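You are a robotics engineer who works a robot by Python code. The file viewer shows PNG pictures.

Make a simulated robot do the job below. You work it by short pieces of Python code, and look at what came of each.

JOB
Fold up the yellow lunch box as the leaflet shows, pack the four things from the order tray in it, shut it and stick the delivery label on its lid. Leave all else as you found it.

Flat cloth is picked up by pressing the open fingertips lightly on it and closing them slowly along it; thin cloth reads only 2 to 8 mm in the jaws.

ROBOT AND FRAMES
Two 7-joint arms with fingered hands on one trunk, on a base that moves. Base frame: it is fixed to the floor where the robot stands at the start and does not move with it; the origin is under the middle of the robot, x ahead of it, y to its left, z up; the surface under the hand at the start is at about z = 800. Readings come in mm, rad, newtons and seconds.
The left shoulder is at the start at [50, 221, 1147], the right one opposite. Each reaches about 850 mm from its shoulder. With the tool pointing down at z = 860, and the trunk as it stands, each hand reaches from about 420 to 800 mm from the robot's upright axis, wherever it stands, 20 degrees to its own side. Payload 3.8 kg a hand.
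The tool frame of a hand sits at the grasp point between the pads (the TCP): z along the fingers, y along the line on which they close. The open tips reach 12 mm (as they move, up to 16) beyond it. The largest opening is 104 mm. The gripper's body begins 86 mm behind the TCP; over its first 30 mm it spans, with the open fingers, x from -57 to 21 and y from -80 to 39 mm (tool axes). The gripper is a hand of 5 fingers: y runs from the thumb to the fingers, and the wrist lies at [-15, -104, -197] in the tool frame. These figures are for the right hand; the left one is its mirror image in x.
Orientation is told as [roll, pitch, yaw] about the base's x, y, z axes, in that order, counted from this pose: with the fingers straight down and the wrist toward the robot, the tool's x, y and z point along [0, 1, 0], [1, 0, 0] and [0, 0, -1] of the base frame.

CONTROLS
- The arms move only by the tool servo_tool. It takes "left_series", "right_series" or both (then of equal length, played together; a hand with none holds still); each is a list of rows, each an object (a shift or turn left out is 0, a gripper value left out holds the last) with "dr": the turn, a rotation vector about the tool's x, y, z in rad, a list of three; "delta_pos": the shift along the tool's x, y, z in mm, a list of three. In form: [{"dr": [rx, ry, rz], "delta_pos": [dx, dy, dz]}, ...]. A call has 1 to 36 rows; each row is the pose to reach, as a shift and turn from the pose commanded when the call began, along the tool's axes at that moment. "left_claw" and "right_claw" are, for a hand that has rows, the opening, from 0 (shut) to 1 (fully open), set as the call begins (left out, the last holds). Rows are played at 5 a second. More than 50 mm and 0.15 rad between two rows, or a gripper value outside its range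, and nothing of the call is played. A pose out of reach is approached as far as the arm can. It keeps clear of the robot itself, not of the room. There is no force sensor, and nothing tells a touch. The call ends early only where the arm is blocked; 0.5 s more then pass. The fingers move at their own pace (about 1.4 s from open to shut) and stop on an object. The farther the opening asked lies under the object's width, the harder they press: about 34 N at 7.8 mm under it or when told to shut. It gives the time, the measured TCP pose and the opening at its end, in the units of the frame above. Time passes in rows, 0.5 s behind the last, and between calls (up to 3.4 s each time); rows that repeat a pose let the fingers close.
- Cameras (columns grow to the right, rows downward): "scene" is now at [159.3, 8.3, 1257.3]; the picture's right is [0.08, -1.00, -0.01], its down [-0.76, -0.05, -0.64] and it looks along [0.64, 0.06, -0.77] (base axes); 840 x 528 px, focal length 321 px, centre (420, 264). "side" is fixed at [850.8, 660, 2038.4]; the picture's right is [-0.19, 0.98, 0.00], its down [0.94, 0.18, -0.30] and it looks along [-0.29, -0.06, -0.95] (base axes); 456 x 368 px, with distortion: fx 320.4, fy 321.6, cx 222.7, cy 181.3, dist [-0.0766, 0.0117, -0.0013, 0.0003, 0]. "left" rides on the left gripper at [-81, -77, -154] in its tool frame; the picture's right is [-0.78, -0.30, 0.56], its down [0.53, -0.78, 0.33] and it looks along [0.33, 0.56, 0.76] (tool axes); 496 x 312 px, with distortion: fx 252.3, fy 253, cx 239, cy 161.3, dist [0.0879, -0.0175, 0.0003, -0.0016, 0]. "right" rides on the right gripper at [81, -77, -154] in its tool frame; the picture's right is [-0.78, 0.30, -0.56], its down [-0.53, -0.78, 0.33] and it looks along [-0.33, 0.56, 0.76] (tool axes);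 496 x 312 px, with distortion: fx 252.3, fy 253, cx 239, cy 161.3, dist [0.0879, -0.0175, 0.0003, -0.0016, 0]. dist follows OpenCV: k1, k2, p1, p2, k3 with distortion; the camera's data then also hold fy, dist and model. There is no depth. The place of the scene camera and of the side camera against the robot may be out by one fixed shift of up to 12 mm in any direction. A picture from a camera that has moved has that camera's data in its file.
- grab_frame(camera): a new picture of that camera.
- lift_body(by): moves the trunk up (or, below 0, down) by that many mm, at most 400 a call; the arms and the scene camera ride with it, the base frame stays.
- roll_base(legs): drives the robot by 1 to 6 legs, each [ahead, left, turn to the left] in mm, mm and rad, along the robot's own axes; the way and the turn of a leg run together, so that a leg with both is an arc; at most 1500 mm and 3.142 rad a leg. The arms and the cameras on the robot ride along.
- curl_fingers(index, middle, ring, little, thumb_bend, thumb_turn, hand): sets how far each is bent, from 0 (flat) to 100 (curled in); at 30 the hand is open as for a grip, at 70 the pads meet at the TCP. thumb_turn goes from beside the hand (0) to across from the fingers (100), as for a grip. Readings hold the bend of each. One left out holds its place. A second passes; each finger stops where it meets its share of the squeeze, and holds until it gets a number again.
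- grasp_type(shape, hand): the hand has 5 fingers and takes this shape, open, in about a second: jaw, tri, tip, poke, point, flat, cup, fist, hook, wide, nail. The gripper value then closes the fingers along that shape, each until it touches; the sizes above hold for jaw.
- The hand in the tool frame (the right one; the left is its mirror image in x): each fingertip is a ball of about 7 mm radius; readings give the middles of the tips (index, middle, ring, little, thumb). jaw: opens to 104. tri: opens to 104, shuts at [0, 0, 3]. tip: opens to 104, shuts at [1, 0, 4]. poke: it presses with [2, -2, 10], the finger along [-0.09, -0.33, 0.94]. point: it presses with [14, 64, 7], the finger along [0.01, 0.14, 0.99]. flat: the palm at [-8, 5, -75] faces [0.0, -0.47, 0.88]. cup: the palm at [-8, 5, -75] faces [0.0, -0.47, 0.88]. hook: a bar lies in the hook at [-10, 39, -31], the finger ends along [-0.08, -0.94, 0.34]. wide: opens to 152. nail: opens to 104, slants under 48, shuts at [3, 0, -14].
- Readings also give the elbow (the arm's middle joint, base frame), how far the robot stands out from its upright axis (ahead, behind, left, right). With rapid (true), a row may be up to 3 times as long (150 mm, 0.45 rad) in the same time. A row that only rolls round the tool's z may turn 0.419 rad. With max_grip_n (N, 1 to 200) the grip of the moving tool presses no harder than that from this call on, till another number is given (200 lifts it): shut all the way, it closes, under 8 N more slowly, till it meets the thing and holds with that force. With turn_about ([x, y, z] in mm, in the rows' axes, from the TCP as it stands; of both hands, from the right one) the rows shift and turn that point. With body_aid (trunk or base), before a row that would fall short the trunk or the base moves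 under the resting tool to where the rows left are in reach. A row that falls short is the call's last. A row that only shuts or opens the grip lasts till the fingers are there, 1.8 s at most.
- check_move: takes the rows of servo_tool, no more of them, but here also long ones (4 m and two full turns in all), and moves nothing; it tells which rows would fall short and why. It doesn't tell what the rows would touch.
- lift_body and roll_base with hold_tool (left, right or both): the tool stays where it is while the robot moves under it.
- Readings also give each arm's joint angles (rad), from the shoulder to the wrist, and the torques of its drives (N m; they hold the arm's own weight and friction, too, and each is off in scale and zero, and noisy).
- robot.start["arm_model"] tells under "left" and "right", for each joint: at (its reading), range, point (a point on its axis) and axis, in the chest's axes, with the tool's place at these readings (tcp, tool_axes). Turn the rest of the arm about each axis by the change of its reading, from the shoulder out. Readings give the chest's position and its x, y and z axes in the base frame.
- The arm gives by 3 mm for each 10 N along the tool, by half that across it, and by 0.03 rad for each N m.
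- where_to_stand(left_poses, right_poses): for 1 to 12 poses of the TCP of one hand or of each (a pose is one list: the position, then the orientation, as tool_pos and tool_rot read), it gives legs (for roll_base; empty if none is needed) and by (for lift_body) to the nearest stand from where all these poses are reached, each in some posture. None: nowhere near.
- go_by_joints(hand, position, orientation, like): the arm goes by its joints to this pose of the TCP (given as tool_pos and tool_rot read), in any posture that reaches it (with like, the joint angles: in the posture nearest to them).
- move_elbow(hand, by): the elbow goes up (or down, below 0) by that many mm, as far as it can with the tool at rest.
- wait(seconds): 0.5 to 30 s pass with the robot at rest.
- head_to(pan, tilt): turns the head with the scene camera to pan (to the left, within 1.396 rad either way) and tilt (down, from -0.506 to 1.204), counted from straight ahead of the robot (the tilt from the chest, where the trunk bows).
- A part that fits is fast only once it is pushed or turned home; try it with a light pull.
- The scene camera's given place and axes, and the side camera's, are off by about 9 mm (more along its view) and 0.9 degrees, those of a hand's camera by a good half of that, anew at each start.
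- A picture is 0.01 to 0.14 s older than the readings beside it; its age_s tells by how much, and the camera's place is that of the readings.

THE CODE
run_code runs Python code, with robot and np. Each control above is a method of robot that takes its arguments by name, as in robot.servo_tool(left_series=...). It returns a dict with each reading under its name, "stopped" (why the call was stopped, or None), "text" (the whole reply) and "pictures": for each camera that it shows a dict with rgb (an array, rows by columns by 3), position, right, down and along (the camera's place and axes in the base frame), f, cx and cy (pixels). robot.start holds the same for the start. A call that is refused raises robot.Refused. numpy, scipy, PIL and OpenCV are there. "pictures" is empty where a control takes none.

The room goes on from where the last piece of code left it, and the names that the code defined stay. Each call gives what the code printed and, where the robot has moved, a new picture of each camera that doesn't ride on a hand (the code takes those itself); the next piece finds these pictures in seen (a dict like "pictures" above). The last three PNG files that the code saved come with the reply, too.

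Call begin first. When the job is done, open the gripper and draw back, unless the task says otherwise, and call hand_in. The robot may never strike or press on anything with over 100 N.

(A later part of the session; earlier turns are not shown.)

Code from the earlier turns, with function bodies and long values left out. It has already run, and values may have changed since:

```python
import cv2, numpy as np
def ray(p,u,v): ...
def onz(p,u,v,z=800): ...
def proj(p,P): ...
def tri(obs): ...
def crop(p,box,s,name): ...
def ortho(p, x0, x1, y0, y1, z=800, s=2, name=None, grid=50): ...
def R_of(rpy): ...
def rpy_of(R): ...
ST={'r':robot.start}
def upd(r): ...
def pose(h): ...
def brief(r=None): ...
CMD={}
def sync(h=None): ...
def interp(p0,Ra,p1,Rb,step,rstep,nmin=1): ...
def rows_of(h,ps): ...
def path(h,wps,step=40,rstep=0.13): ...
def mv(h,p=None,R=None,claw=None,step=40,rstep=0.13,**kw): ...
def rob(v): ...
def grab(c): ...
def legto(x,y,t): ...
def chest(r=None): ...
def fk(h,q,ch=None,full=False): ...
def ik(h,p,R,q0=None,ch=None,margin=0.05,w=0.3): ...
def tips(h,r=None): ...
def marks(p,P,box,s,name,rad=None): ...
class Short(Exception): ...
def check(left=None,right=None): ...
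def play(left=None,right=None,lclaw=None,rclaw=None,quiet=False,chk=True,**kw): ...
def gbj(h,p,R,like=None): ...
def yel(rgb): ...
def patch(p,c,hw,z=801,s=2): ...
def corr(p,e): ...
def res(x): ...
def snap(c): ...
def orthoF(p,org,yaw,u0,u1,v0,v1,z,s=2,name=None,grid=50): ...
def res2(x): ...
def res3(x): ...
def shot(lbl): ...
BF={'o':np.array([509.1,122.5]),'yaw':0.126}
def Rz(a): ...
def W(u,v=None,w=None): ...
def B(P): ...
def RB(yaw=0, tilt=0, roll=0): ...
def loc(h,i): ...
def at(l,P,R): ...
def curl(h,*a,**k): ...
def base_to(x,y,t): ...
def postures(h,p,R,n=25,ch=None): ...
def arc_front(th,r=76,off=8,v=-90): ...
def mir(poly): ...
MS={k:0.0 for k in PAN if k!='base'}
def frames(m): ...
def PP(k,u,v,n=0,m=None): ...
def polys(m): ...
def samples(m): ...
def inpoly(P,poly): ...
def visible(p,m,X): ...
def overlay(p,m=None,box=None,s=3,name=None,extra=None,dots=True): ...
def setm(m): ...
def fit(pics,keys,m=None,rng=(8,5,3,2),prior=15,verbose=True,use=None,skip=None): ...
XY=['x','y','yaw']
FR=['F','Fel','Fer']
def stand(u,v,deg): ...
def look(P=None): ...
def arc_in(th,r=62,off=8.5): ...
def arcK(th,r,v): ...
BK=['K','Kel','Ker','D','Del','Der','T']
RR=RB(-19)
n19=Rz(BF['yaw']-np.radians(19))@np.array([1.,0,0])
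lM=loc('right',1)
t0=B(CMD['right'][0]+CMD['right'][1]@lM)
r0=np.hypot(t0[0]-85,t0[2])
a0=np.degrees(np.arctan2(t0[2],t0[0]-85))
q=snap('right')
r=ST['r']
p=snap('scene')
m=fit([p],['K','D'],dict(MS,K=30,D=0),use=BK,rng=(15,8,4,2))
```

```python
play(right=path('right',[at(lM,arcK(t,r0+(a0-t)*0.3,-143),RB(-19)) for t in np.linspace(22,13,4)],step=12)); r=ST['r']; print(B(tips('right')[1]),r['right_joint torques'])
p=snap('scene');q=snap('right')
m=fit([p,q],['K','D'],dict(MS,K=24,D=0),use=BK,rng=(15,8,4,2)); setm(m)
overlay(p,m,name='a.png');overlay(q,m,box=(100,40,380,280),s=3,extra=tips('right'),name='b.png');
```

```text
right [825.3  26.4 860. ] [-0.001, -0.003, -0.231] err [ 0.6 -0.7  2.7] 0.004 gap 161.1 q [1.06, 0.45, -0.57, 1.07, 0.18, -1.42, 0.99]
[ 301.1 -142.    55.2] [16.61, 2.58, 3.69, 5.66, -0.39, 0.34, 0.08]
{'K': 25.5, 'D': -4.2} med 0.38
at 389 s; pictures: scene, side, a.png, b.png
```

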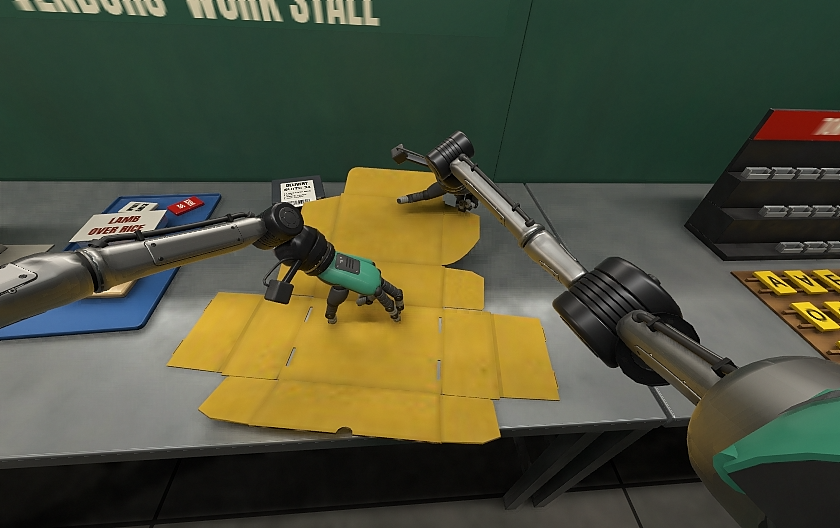

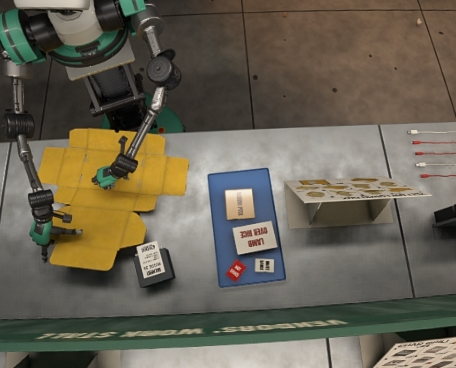

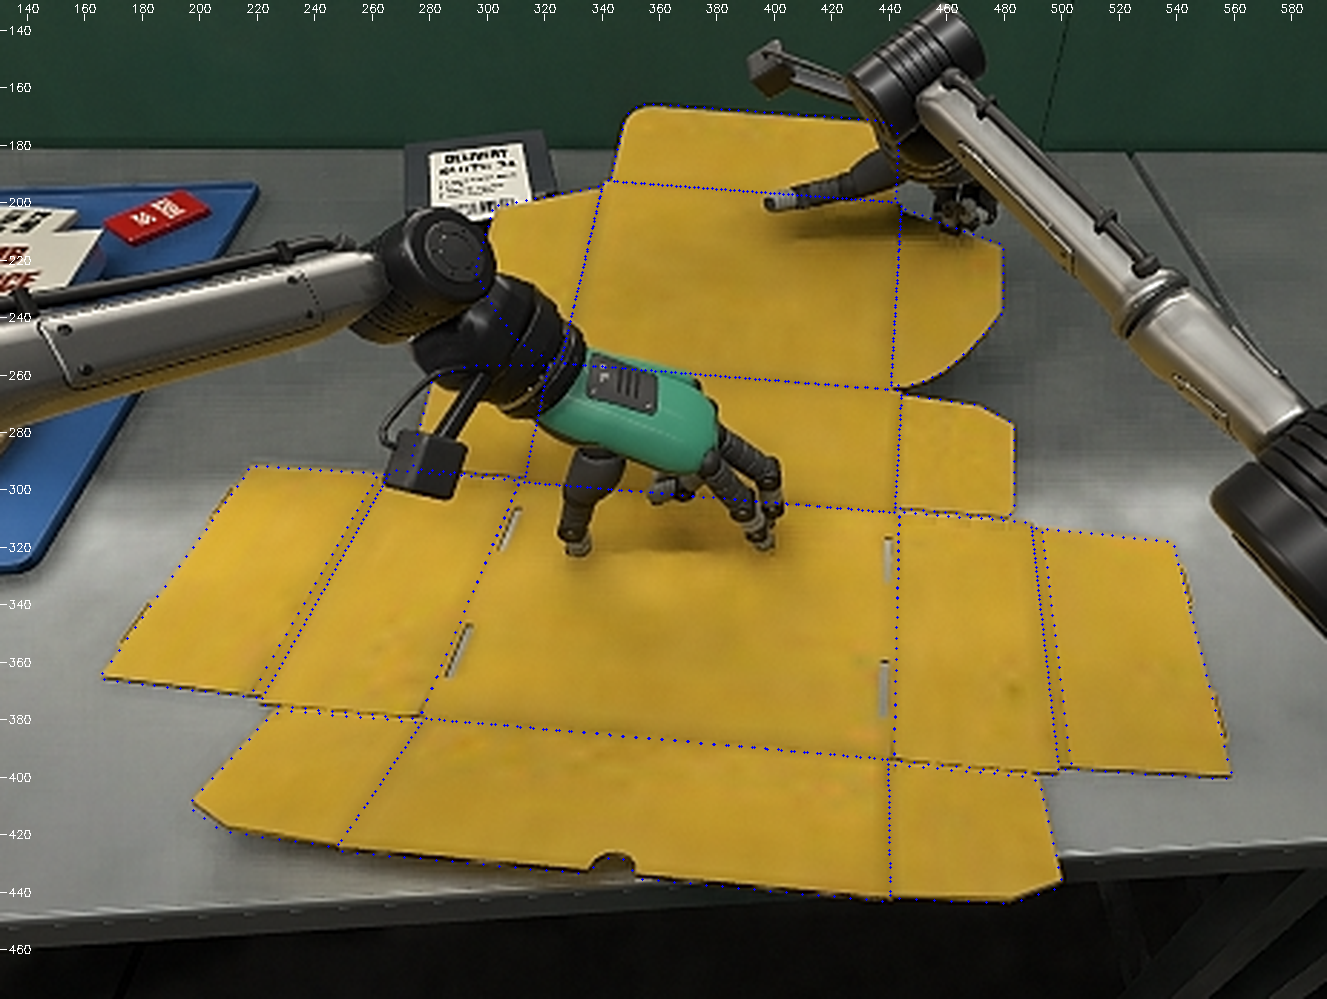

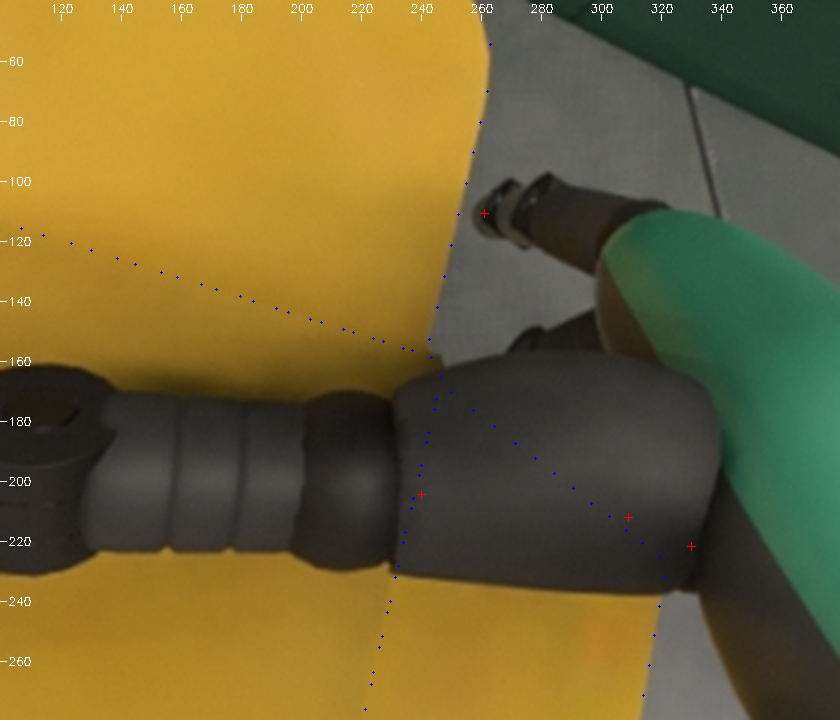

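```python
p0=CMD['right'][0]
play(right=path('right',[p0+n19*30+[0,0,10],p0+n19*40+Rz(BF['yaw'])@np.array([-10,-40,70.]),p0+Rz(BF['yaw'])@np.array([-90,-130,130.])],step=20))
mv('left',CMD['left'][0]+[0,0,20],step=10,quiet=True); mv('left',W(-40,40,90),RB(-50))
p=snap('scene'); m=fit([p],XY,skip=BK); m=fit([p],['K','D'],dict(m,K=24,D=0),use=BK,rng=(15,8,4,2)); setm(m)
curl('left',20,20,20,20,0,0)
curl('right',10,100,100,100,100,100)
lL=loc('left',1); RL=RB(-12,12)
mv('left',*at(lL,W(-28,-30,30),RL)); print(B(tips('left')),ST['r']['left_elbow'])
lR=loc('right',0); RR=RB(85,18)
play(right=path('right',[at(lR,W(230,-260,120),RB(50,10)),at(lR,W(232,-240,38),RR)])); print(B(tips('right')),ST['r']['right_elbow'])
p=snap('scene'); overlay(p,box=(150,100,700,480),s=2.5,name='a.png');
```

```text
right [ 746.6 -114.2  990.7] [0.003, -0.007, -0.232] err [-1.3 -3.1  3.4] 0.008 gap 161.1 q [0.82, 0.9, -0.28, 1.78, 0.5, -1.8, 0.94]
left [469.8 163.  889.1] [-0.005, -0.002, -0.773] err [ 0.4 -1.  -1.4] 0.006 gap 98.1 q [2.17, 0.4, -2.29, 1.82, 2.19, -0.36, -0.37]
{'x': 513.3, 'y': 128.5, 'yaw': 5.7} med 0.32
{'K': 23.4, 'D': -1.4} med 0.34
left [21.0, 20.0, 20.0, 18.0, 0.0, 5.0] [[-6.6, 71.4, -2.9], [11.4, 76.2, 0.0], [29.4, 74.5, -5.9], [46.0, 63.9, -24.2], [-106.8, -47.0, -88.8]]
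right [10.0, 100.0, 100.0, 100.0, 100.0, 92.0] [[10.0, 84.6, -13.5], [-10.0, -6.6, -57.2], [-24.2, -10.5, -61.8], [-35.8, -8.8, -66.4], [11.9, 37.2, -33.5]]
left [414.7  91.2 813.8] [-0.004, -0.21, -0.108] err [ 1.6 -1.6 -0.9] 0.004 gap 162.0 q [1.06, 0.58, -1.58, 2.21, 0.18, -1.15, 1.12]
[[ -35.5  -48.1   31. ]
 [ -26.6  -31.6   29.1]
 [ -25.7  -13.3   34.5]
 [ -36.1    5.9   50.1]
 [-186.8 -118.    92.1]] [98.2, 396.8, 990.6]
right [ 778.4 -164.7  800.5] [0.0, -0.315, 1.586] err [-0.5 -1.2  1. ] 0.003 gap 38.1 q [1.09, 0.75, -0.19, 0.28, 1.53, -1.57, -1.83]
[[ 231.2 -241.2   39. ]
 [ 242.7 -342.8   52.3]
 [ 256.4 -349.1   55.5]
 [ 268.  -349.9   60.4]
 [ 225.  -292.1   43.4]] [487.0, -266.6, 1047.8]
at 409 s; pictures: scene, side, a.png
```

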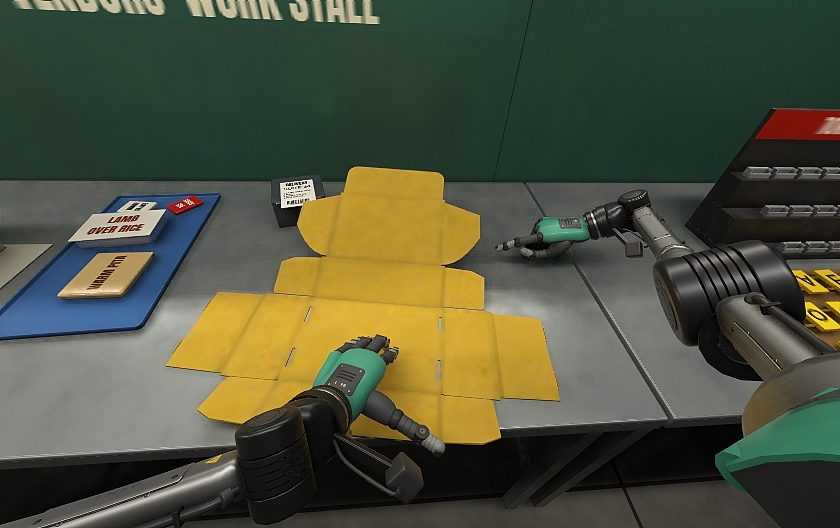

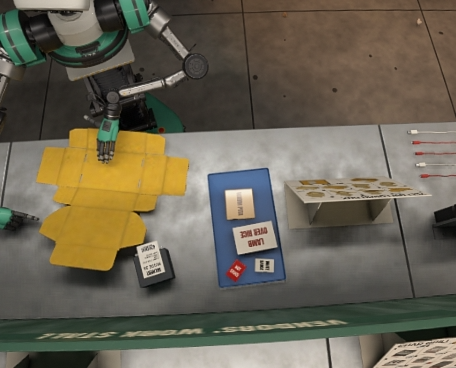

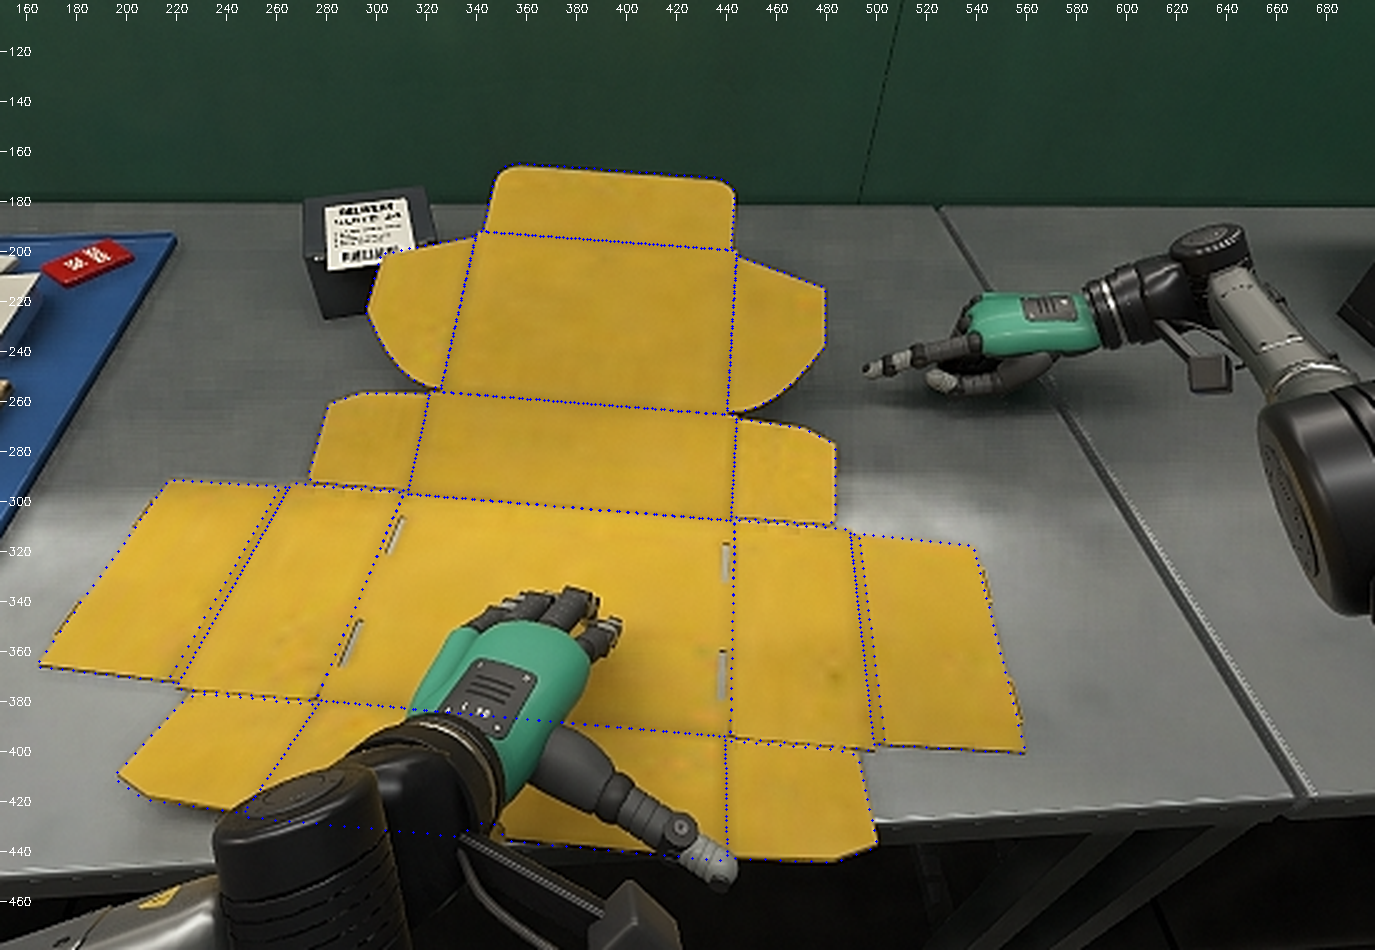

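```python
mv('left',*at(lL,W(-28,-30,14),RL),step=10,quiet=True); print(ST['r']['left_joint torques'])
mv('left',*at(lL,W(-28,-30,2),RL),step=6); print(B(tips('left'))[:3,2],ST['r']['left_joint torques'],ST['r']['left_bend'])
def arcKo(th,r=150,v=-142,off=8):
    t=np.radians(th); return W(85+r*np.cos(t)+off*np.sin(t),v,r*np.sin(t)-off*np.cos(t)+1.5)
def poseK(t): return at(lR,arcKo(t),RB(np.interp(t,[20,60,90],[85,90,100]),18))
play(right=path('right',[at(lR,W(232,-142,36),RR)]+[poseK(t) for t in range(20,96,5)],step=15))
p=snap('scene'); m=fit([p],XY,skip=BK); m=fit([p],['K','D'],dict(m,K=92,D=6),use=BK,rng=(15,8,4,2)); setm(m); overlay(p,name='a.png');
```

```text
[7.75, -1.03, 3.67, 4.78, -0.89, 0.48, 0.02]
left [415.7  89.7 790.2] [0.002, -0.227, -0.115] err [ 2.6 -3.1  3.5] 0.018 gap 163.6 q [1.03, 0.58, -1.62, 2.16, 0.09, -1.09, 1.15]
[13.8  7.9 12.3] [6.15, -0.5, 2.08, 1.93, 0.01, -0.01, -0.02] [17.0, 19.0, 20.0, 18.0, 0.0, 5.0]
right [636.2 -78.9 913.5] [-0.003, -0.314, 1.844] err [-0.9 -3.3  0.4] 0.003 gap 34.2 q [0.41, 0.89, 0.07, 1.56, 1.8, -1.58, -1.19]
{'x': 512.6, 'y': 127.6, 'yaw': 5.4} med 0.36
{'K': 90.6, 'D': 4.0} med 0.22
at 416 s; pictures: scene, side, a.png
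```

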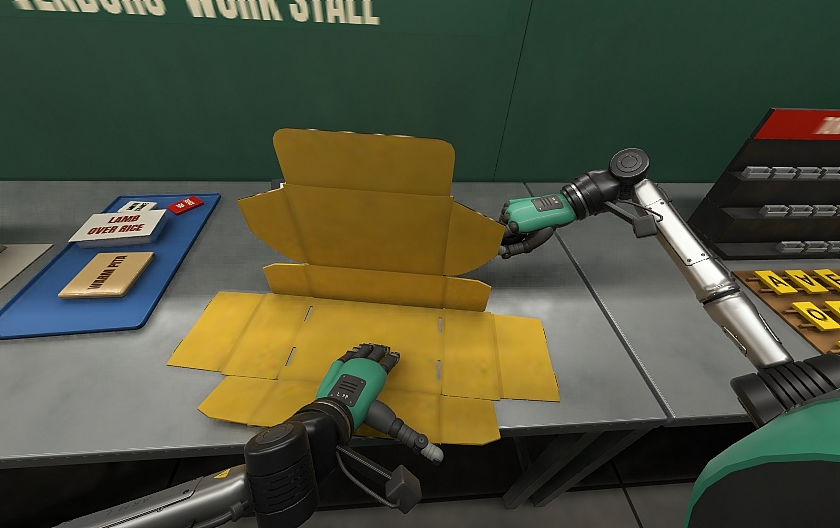

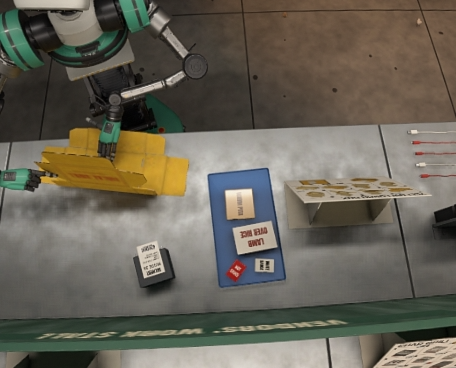

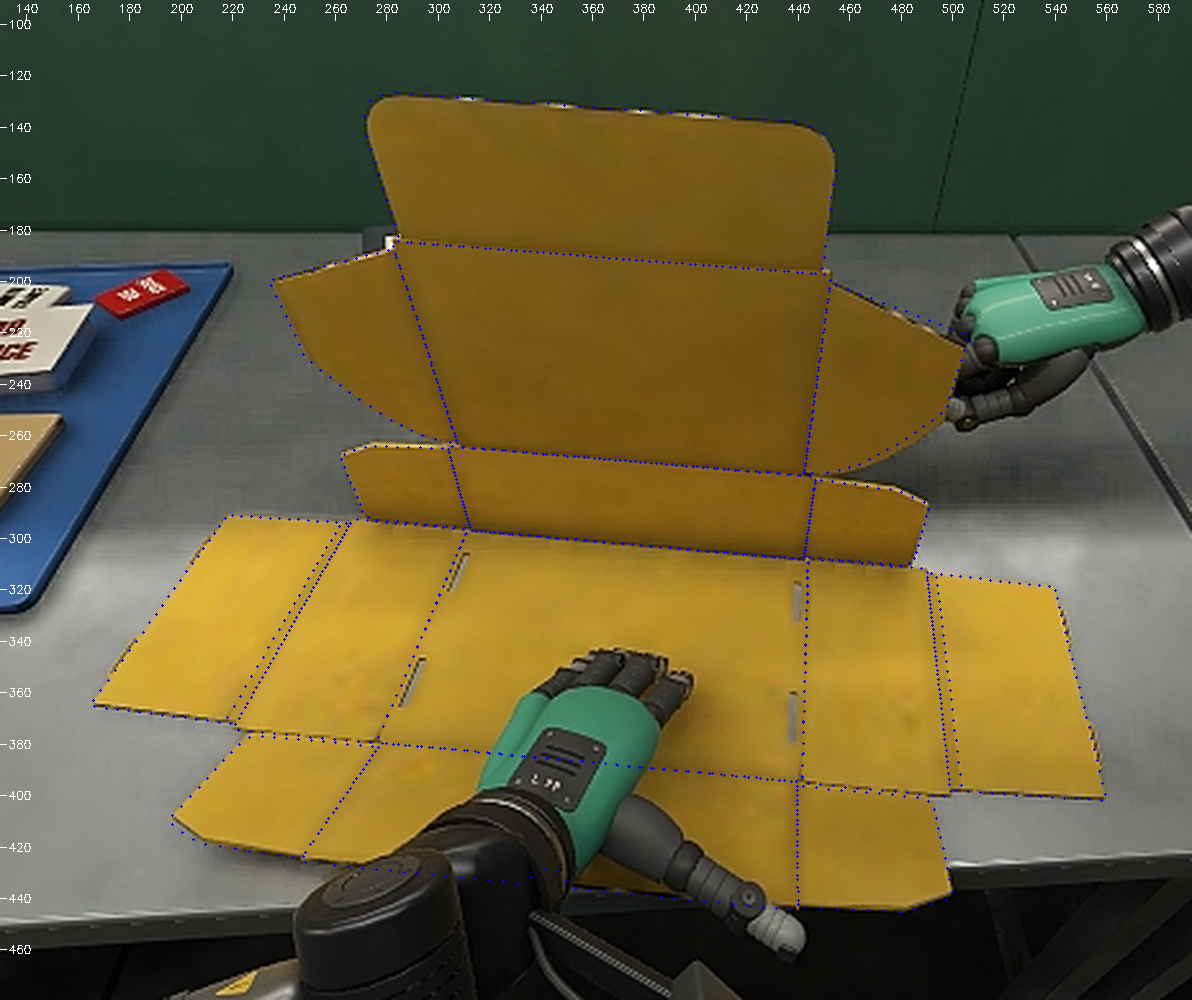

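```python
play(right=path('right',[poseK(t) for t in range(100,131,5)],step=15))
p=snap('scene'); m=fit([p],['K','D'],dict(MS,K=125,D=5),use=BK,rng=(15,8,4,2)); overlay(p,m,name='a.png');
play(right=path('right',[poseK(t) for t in range(125,64,-10)],step=25))
p=snap('scene'); m=fit([p],XY,dict(MS,K=88),skip=BK); m=fit([p],['K','D'],dict(m,K=88,D=0),use=BK,rng=(25,15,8,4,2)); setm(m); overlay(p,name='b.png');
```

```text
right [550.1 -86.2 885. ] [-0.003, -0.319, 1.838] err [-0.4 -1.   1.9] 0.006 gap 34.6 q [-0.04, 0.84, 0.34, 1.92, 1.79, -1.49, -1.14]
{'K': 127.3, 'D': 2.7} med 0.53
right [697.9 -74.9 895. ] [0.003, -0.319, 1.698] err [-2.2 -1.2 -0.6] 0.008 gap 34.6 q [0.58, 0.85, -0.03, 1.33, 1.72, -1.52, -1.22]
{'x': 510.4, 'y': 127.8, 'yaw': 4.2} med 0.32
{'K': 78.5, 'D': -1.2} med 0.23
at 421 s; pictures: scene, side, a.png, b.png
```

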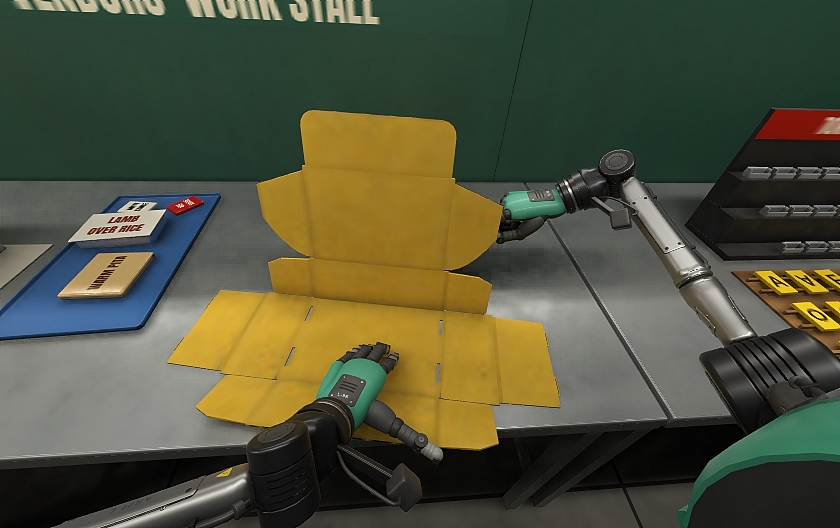

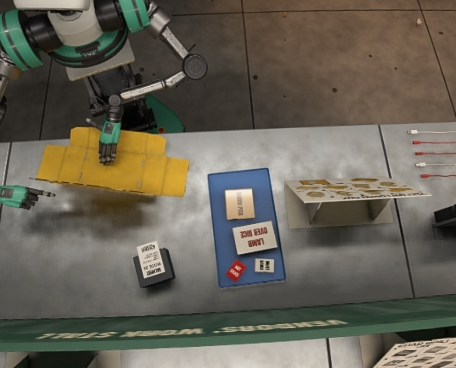

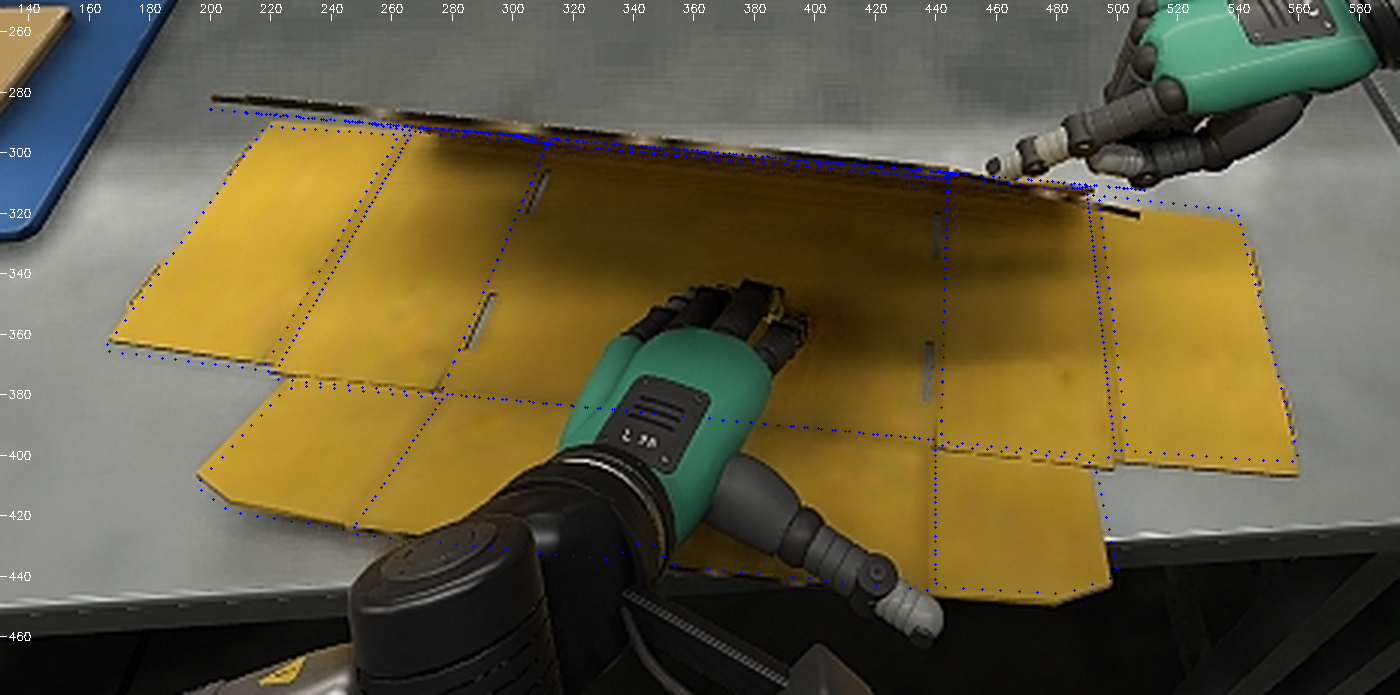

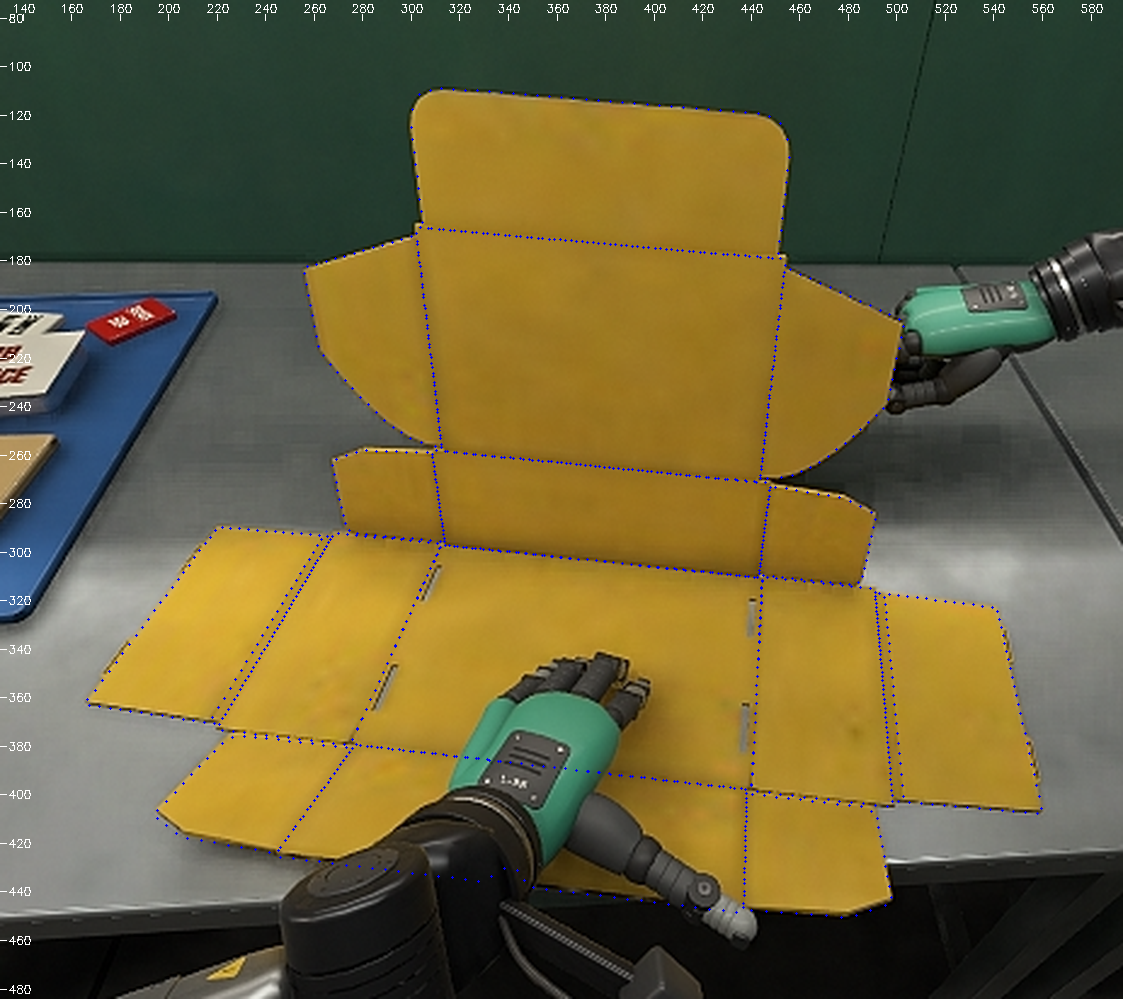

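```python
play(right=path('right',[poseK(t) for t in list(range(75,140,8))+[141]],step=20))
p=snap('scene'); m=fit([p],XY,dict(MS,K=136),skip=BK); m=fit([p],['K','D'],dict(m,K=136,D=4),use=BK,rng=(15,8,4,2)); overlay(p,m,name='a.png');
play(right=path('right',[poseK(t) for t in range(135,74,-6)],step=25))
p=snap('scene'); m=fit([p],XY,dict(MS,K=88),skip=BK); m=fit([p],['K','D'],dict(m,K=88,D=0),use=BK,rng=(25,15,8,4,2)); setm(m); overlay(p,name='b.png');
```

```text
right [521.9 -88.4 864.8] [0.002, -0.322, 1.81] err [-0.7 -1.1  1.2] 0.011 gap 35.0 q [-0.18, 0.78, 0.4, 2.01, 1.76, -1.44, -1.15]
{'x': 510.7, 'y': 127.7, 'yaw': 3.7} med 0.34
{'K': 129.4, 'D': 9.1} med 0.34
right [672.8 -77.3 904.7] [0.0, -0.31, 1.727] err [-1.2  0.7 -1.1] 0.006 gap 34.6 q [0.49, 0.89, 0.02, 1.45, 1.76, -1.51, -1.18]
{'x': 509.8, 'y': 127.6, 'yaw': 3.8} med 0.3
{'K': 96.5, 'D': 0.9} med 0.29
at 427 s; pictures: scene, side, a.png, b.png
```

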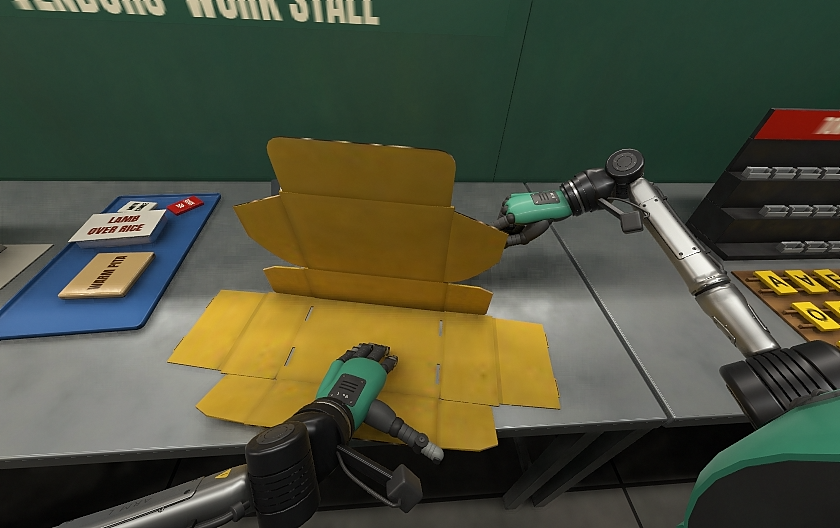

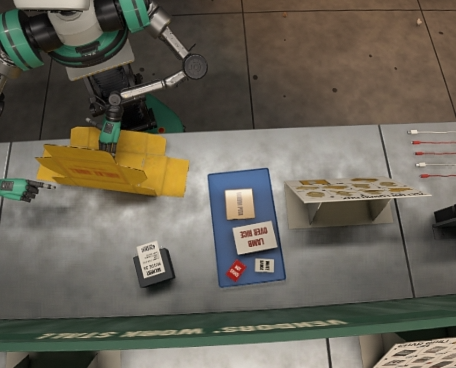

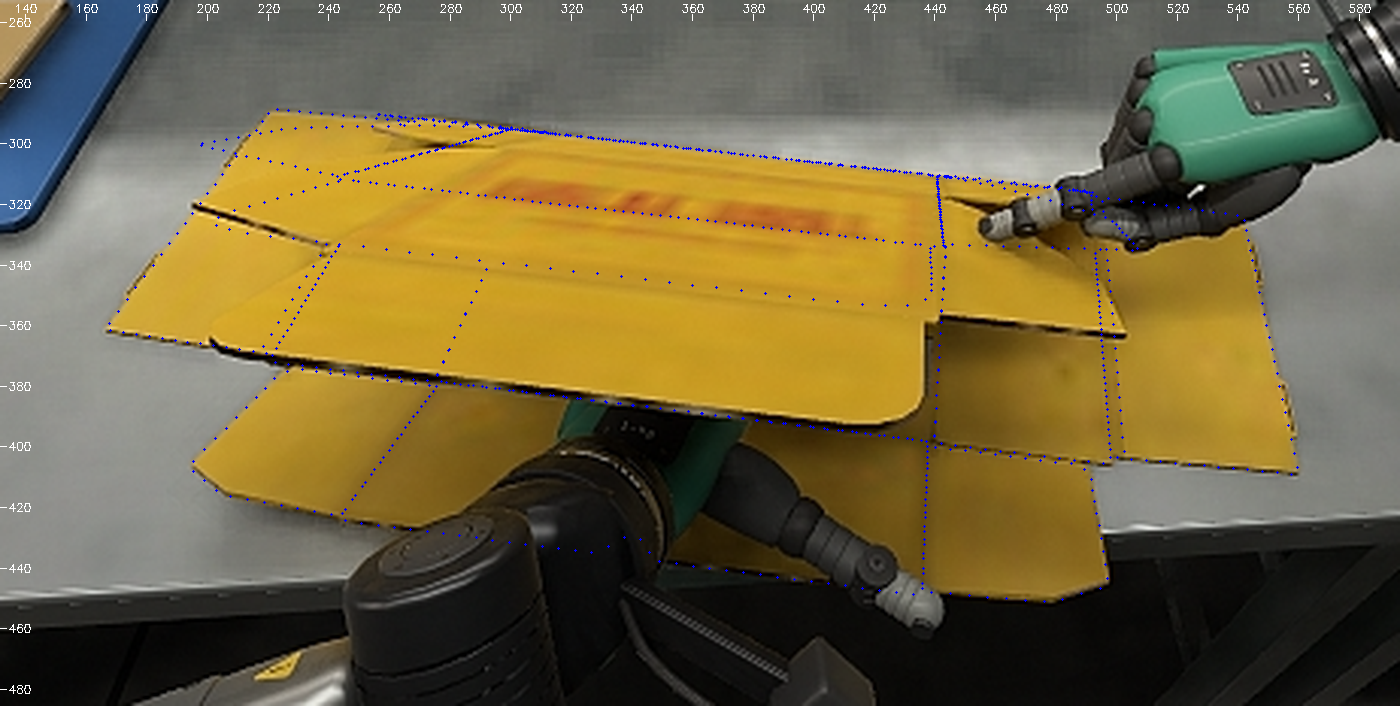

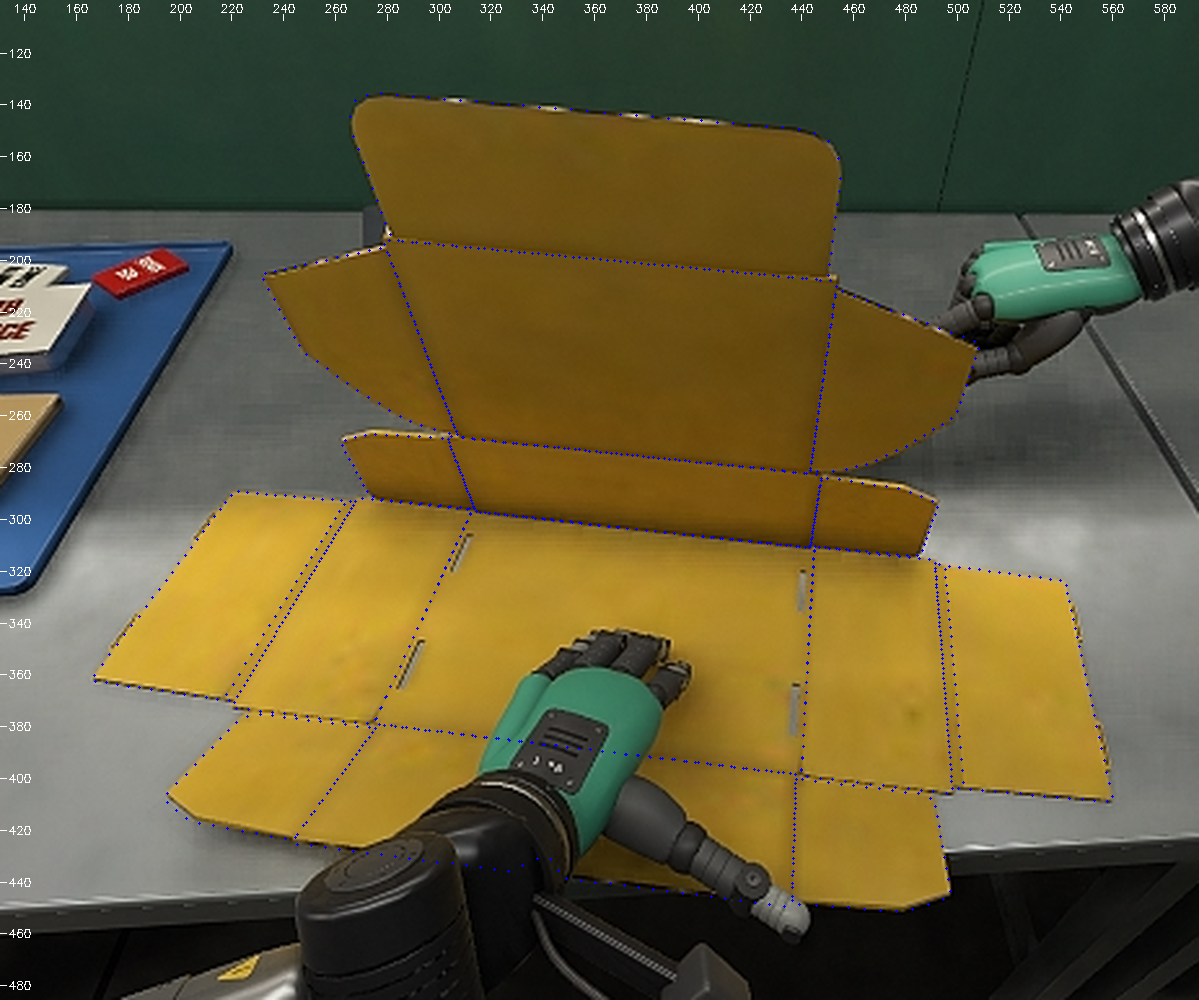

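```python
mv('left',CMD['left'][0]+[0,0,25],step=10,quiet=True)
play(left=path('left',[at(lL,W(-60,60,110),RB(-30,5)),at(lL,W(-60,130,160),RB(-50,0))]),right=path('right',[at(lR,W(128,-260,150),RB(90,18)),at(lR,W(-20,-290,200),RB(65,10))]))
upd(robot.grasp_type(shape='jaw',hand='left'))
stand(-590,0,0); look(W(0,0,60))
p=snap('scene'); m=fit([p],XY,skip=BK+FR); m=fit([p],['K','D','F'],m); setm(m); overlay(p,name='a.png'); brief()
```

```text
left [383.2 298.5 960. ] [0.002, -0.001, -0.806] err [ 3.  -1.9 -0.5] 0.002 gap 162.8 q [1.56, 1.07, -1.38, 1.97, 1.83, -1.07, -0.52]
right [ 487.5 -246.9  972.8] [-0.013, -0.177, 1.2] err [-1.9 -4.7  0.3] 0.014 gap 34.6 q [-0.47, 0.5, 1.25, 2.37, 1.72, -1.7, -0.69]
base [-43.6, 115.4, 0.06] None
base [-81.0, 87.8, 0.071] None
{'x': 508.3, 'y': 127.1, 'yaw': 3.8} med 0.07
{'K': 96.4, 'D': 1.0, 'F': 24.8} med 0.22
t 436.9 stopped None base [-81.0, 87.8, 0.071]
  left [362.2, 239.5, 959.7] [0.002, -0.003, -1.281] gap 97.0 jaw elbow [102.0, 565.4, 1131.8]
  right [205.2, -290.5, 973.2] [-0.002, -0.178, 0.729] gap 34.6 fingers elbow [-133.7, -302.1, 947.8]
at 437 s; pictures: scene, side, a.png
```

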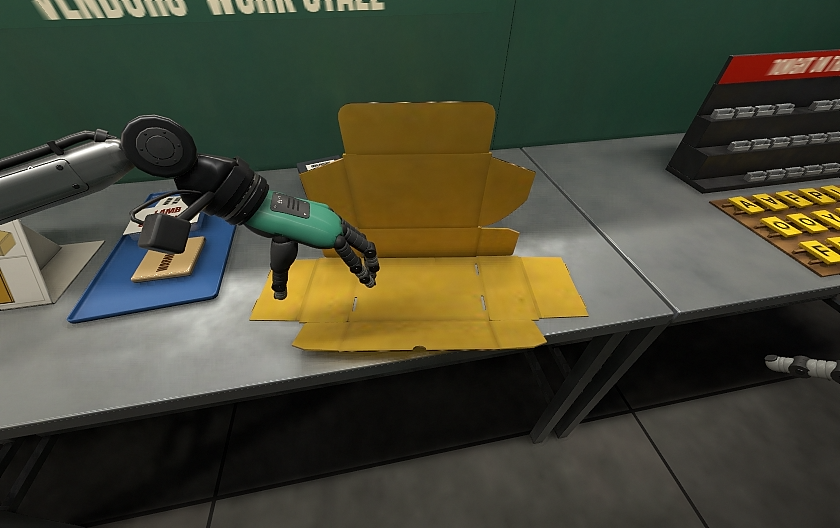

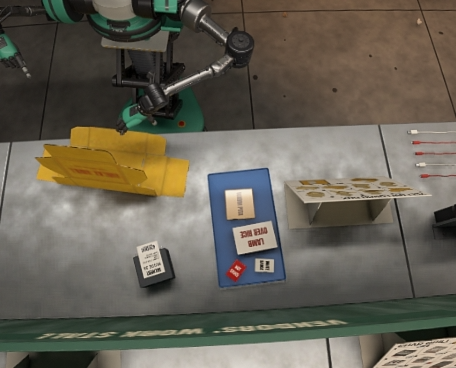

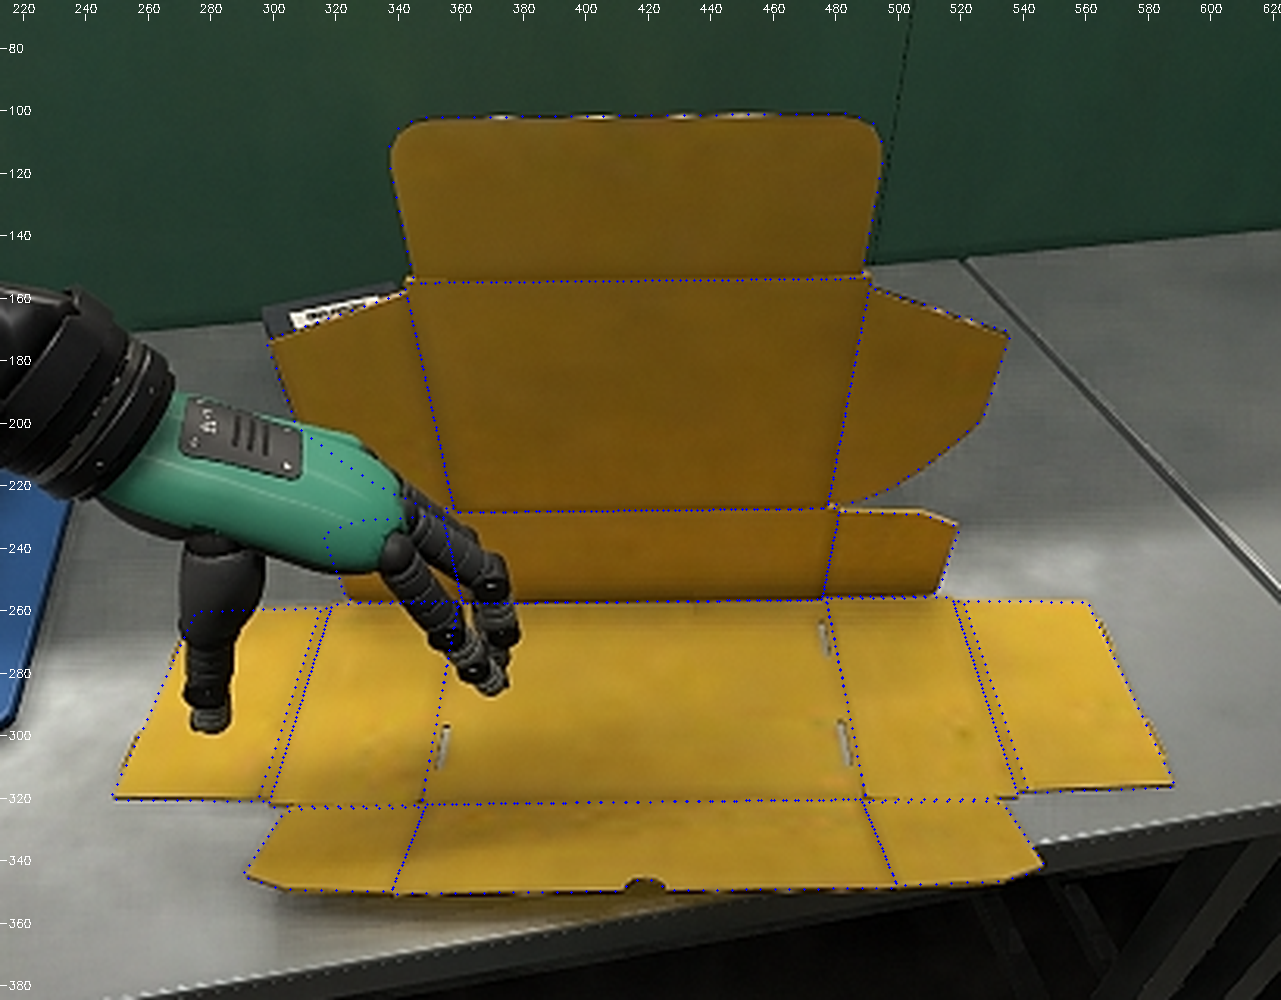

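```python
mv('left',W(12,0,60),RB(-85),claw=1.0)
lR=loc('right',0); RR=RB(30,18)
play(right=path('right',[at(lR,W(-180,-150,110),RB(35,15)),at(lR,W(-195,-70,30),RR),at(lR,W(-185,-55,12),RR)]))
mv('left',W(12,0,16),step=15,quiet=True); mv('left',W(12,0,7),step=6); print(B(tips('left'))[:,2],ST['r']['left_joint torques'])
def poseF(t): return at(lR,arc_front(t,r=72,v=np.interp(t,[20,80],[-50,-20])),RB(np.interp(t,[20,90],[30,22]),np.interp(t,[20,90,130],[18,10,0])))
play(right=path('right',[poseF(t) for t in list(range(15,130,6))+[130]],step=12))
p=snap('scene'); m=fit([p],XY,dict(MS,F=128),skip=BK+FR); m=fit([p],['K','F'],m); overlay(p,m,name='a.png')
play(right=path('right',[poseF(t) for t in range(124,70,-6)],step=15))
p=snap('scene'); m=fit([p],XY,dict(m,F=88),skip=BK+FR); m=fit([p],['K','F'],m,rng=(15,8,4,2)); setm(m); overlay(p,m,name='b.png');
```

```text
left [518.3 128.  860.5] [0.0, 0.002, -1.415] err [-2.   0.1  0. ] 0.003 gap 97.0 q [1.45, 0.3, -1.4, 0.98, 1.84, -1.1, -0.97]
Traceback (most recent call last):
  File "code51", line 4, in <module>
    play(right=path('right',[at(lR,W(-180,-150,110),RB(35,15)),at(lR,W(-195,-70,30),RR),at(lR,W(-185,-55,12),RR)]))
    ~~~~^^^^^^^^^^^^^^^^^^^^^^^^^^^^^^^^^^^^^^^^^^^^^^^^^^^^^^^^^^^^^^^^^^^^^^^^^^^^^^^^^^^^^^^^^^^^^^^^^^^^^^^^^^^
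  File "code14", line 16, in play
    if not ok: raise Short('CHECK: '+t)
               ^^^^^^^^^^^^^^^^^^^^^^^^
Short: CHECK: right hand would fall short: row 3, 4, 5, 6, 7, 8, 9, 10, 11 (row 3: joint 4 at its end (1 is at the shoulder); short by 40.0 mm and 0.017 rad; another posture of the arm reaches the last pose; with body_aid the robot looks for a place from which the rows are in reach)
at 442 s; pictures: scene, side
```

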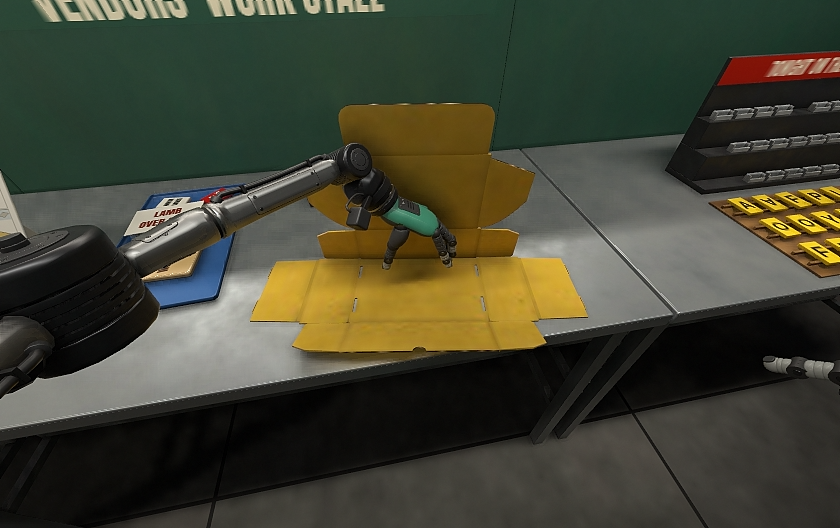

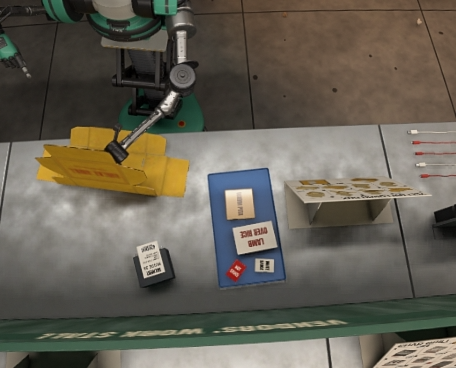

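```python
play(right=path('right',[at(lR,W(-120,-330,170),RB(38,12)),at(lR,W(-120,-160,120),RB(35,15)),at(lR,W(-185,-70,55),RR),at(lR,W(-195,-60,25),RR),at(lR,W(-185,-55,12),RR)]))
mv('left',W(12,0,16),step=15,quiet=True); mv('left',W(12,0,7),step=6); print(B(tips('left'))[:,2],ST['r']['left_joint torques'],ST['r']['left_elbow'])
def poseF(t): return at(lR,arc_front(t,r=72,v=np.interp(t,[20,80],[-50,-20])),RB(np.interp(t,[20,90],[30,22]),np.interp(t,[20,90,130],[18,10,0])))
play(right=path('right',[poseF(t) for t in list(range(15,130,6))+[130]],step=12))
p=snap('scene'); m=fit([p],XY,dict(MS,F=128),skip=BK+FR); m=fit([p],['K','F'],m); overlay(p,m,name='a.png')
play(right=path('right',[poseF(t) for t in range(124,70,-6)],step=15))
p=snap('scene'); m=fit([p],XY,dict(m,F=88),skip=BK+FR); m=fit([p],['K','F'],m,rng=(15,8,4,2)); setm(m); overlay(p,m,name='b.png');
```

```text
Traceback (most recent call last):
  File "code52", line 2, in <module>
    play(right=path('right',[at(lR,W(-120,-330,170),RB(38,12)),at(lR,W(-120,-160,120),RB(35,15)),at(lR,W(-185,-70,55),RR),at(lR,W(-195,-60,25),RR),at(lR,W(-185,-55,12),RR)]))
    ~~~~^^^^^^^^^^^^^^^^^^^^^^^^^^^^^^^^^^^^^^^^^^^^^^^^^^^^^^^^^^^^^^^^^^^^^^^^^^^^^^^^^^^^^^^^^^^^^^^^^^^^^^^^^^^^^^^^^^^^^^^^^^^^^^^^^^^^^^^^^^^^^^^^^^^^^^^^^^^^^^^^^^^^^^
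  File "code14", line 16, in play
    if not ok: raise Short('CHECK: '+t)
               ^^^^^^^^^^^^^^^^^^^^^^^^
Short: CHECK: right hand would fall short: row 11, 12, 13, 14 (row 11: joint 4 at its end (1 is at the shoulder); short by 11.0 mm and 0.017 rad; another posture of the arm reaches the last pose; with body_aid the robot looks for a place from which the rows are in reach)
at 444 s; pictures: scene, side
```

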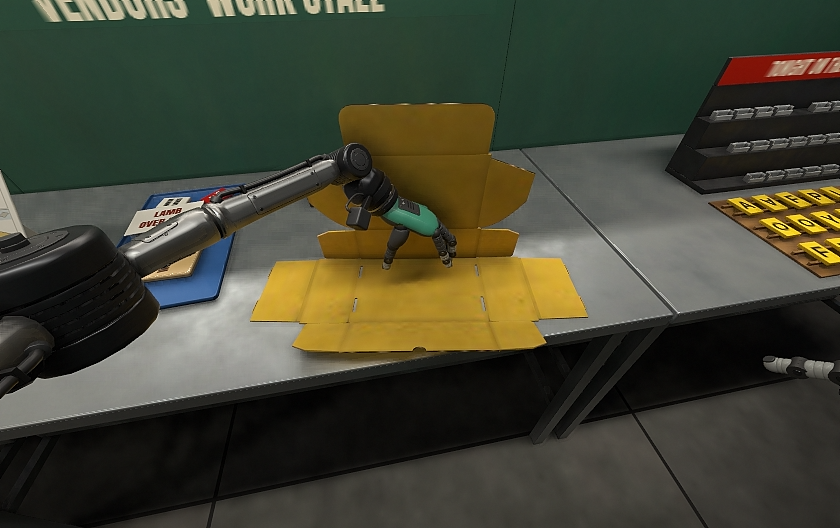

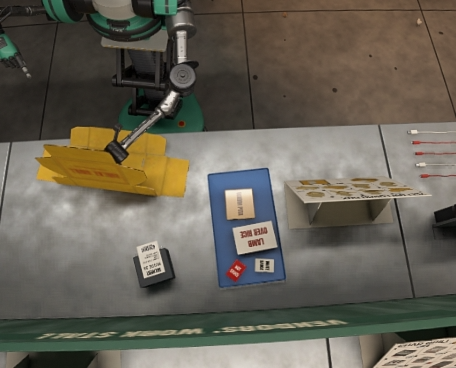

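```python
WL={}
for h in('left','right'):
    p_,R_,pts,_=fk(h,ST['r'][h+'_joint angles'],full=True); WL[h]=R_.T@(pts[5]-p_)
print(WL)
def wd(h,ps):
    sh=fk(h,ST['r'][h+'_joint angles'],full=True)[2][1]
    return [int(np.linalg.norm(p+R@WL[h]-sh)) for p,R in ps]
for q4 in (0.3,1.0,2.3,2.5):
    q=np.array(ST['r']['right_joint angles']); q[3]=q4; pts=fk('right',q,full=True)[2]; print(q4,np.linalg.norm(pts[5]-pts[1]))
print(chest()[0])
for yw in (30,45,60):
    RR=RB(yw,18); print(yw,wd('right',[at(lR,W(*a),RR) for a in[(-120,-160,120),(-185,-70,55),(-195,-60,25),(-150,-40,40),(-95,-20,72)]]))
```

```text
{'left': array([  14.9, -104.4, -197.3]), 'right': array([ -15. , -104.5, -197.2])}
0.3 621.9760868487892
1.0 572.7968238616857
2.3 309.08060785384225
2.5 254.0136530010764
[ -70.1   89.3 1157.4]
30 [264, 238, 255, 277, 304]
45 [315, 270, 282, 305, 334]
60 [373, 316, 324, 349, 381]
at 444 s; pictures: none, as the robot has not moved
```

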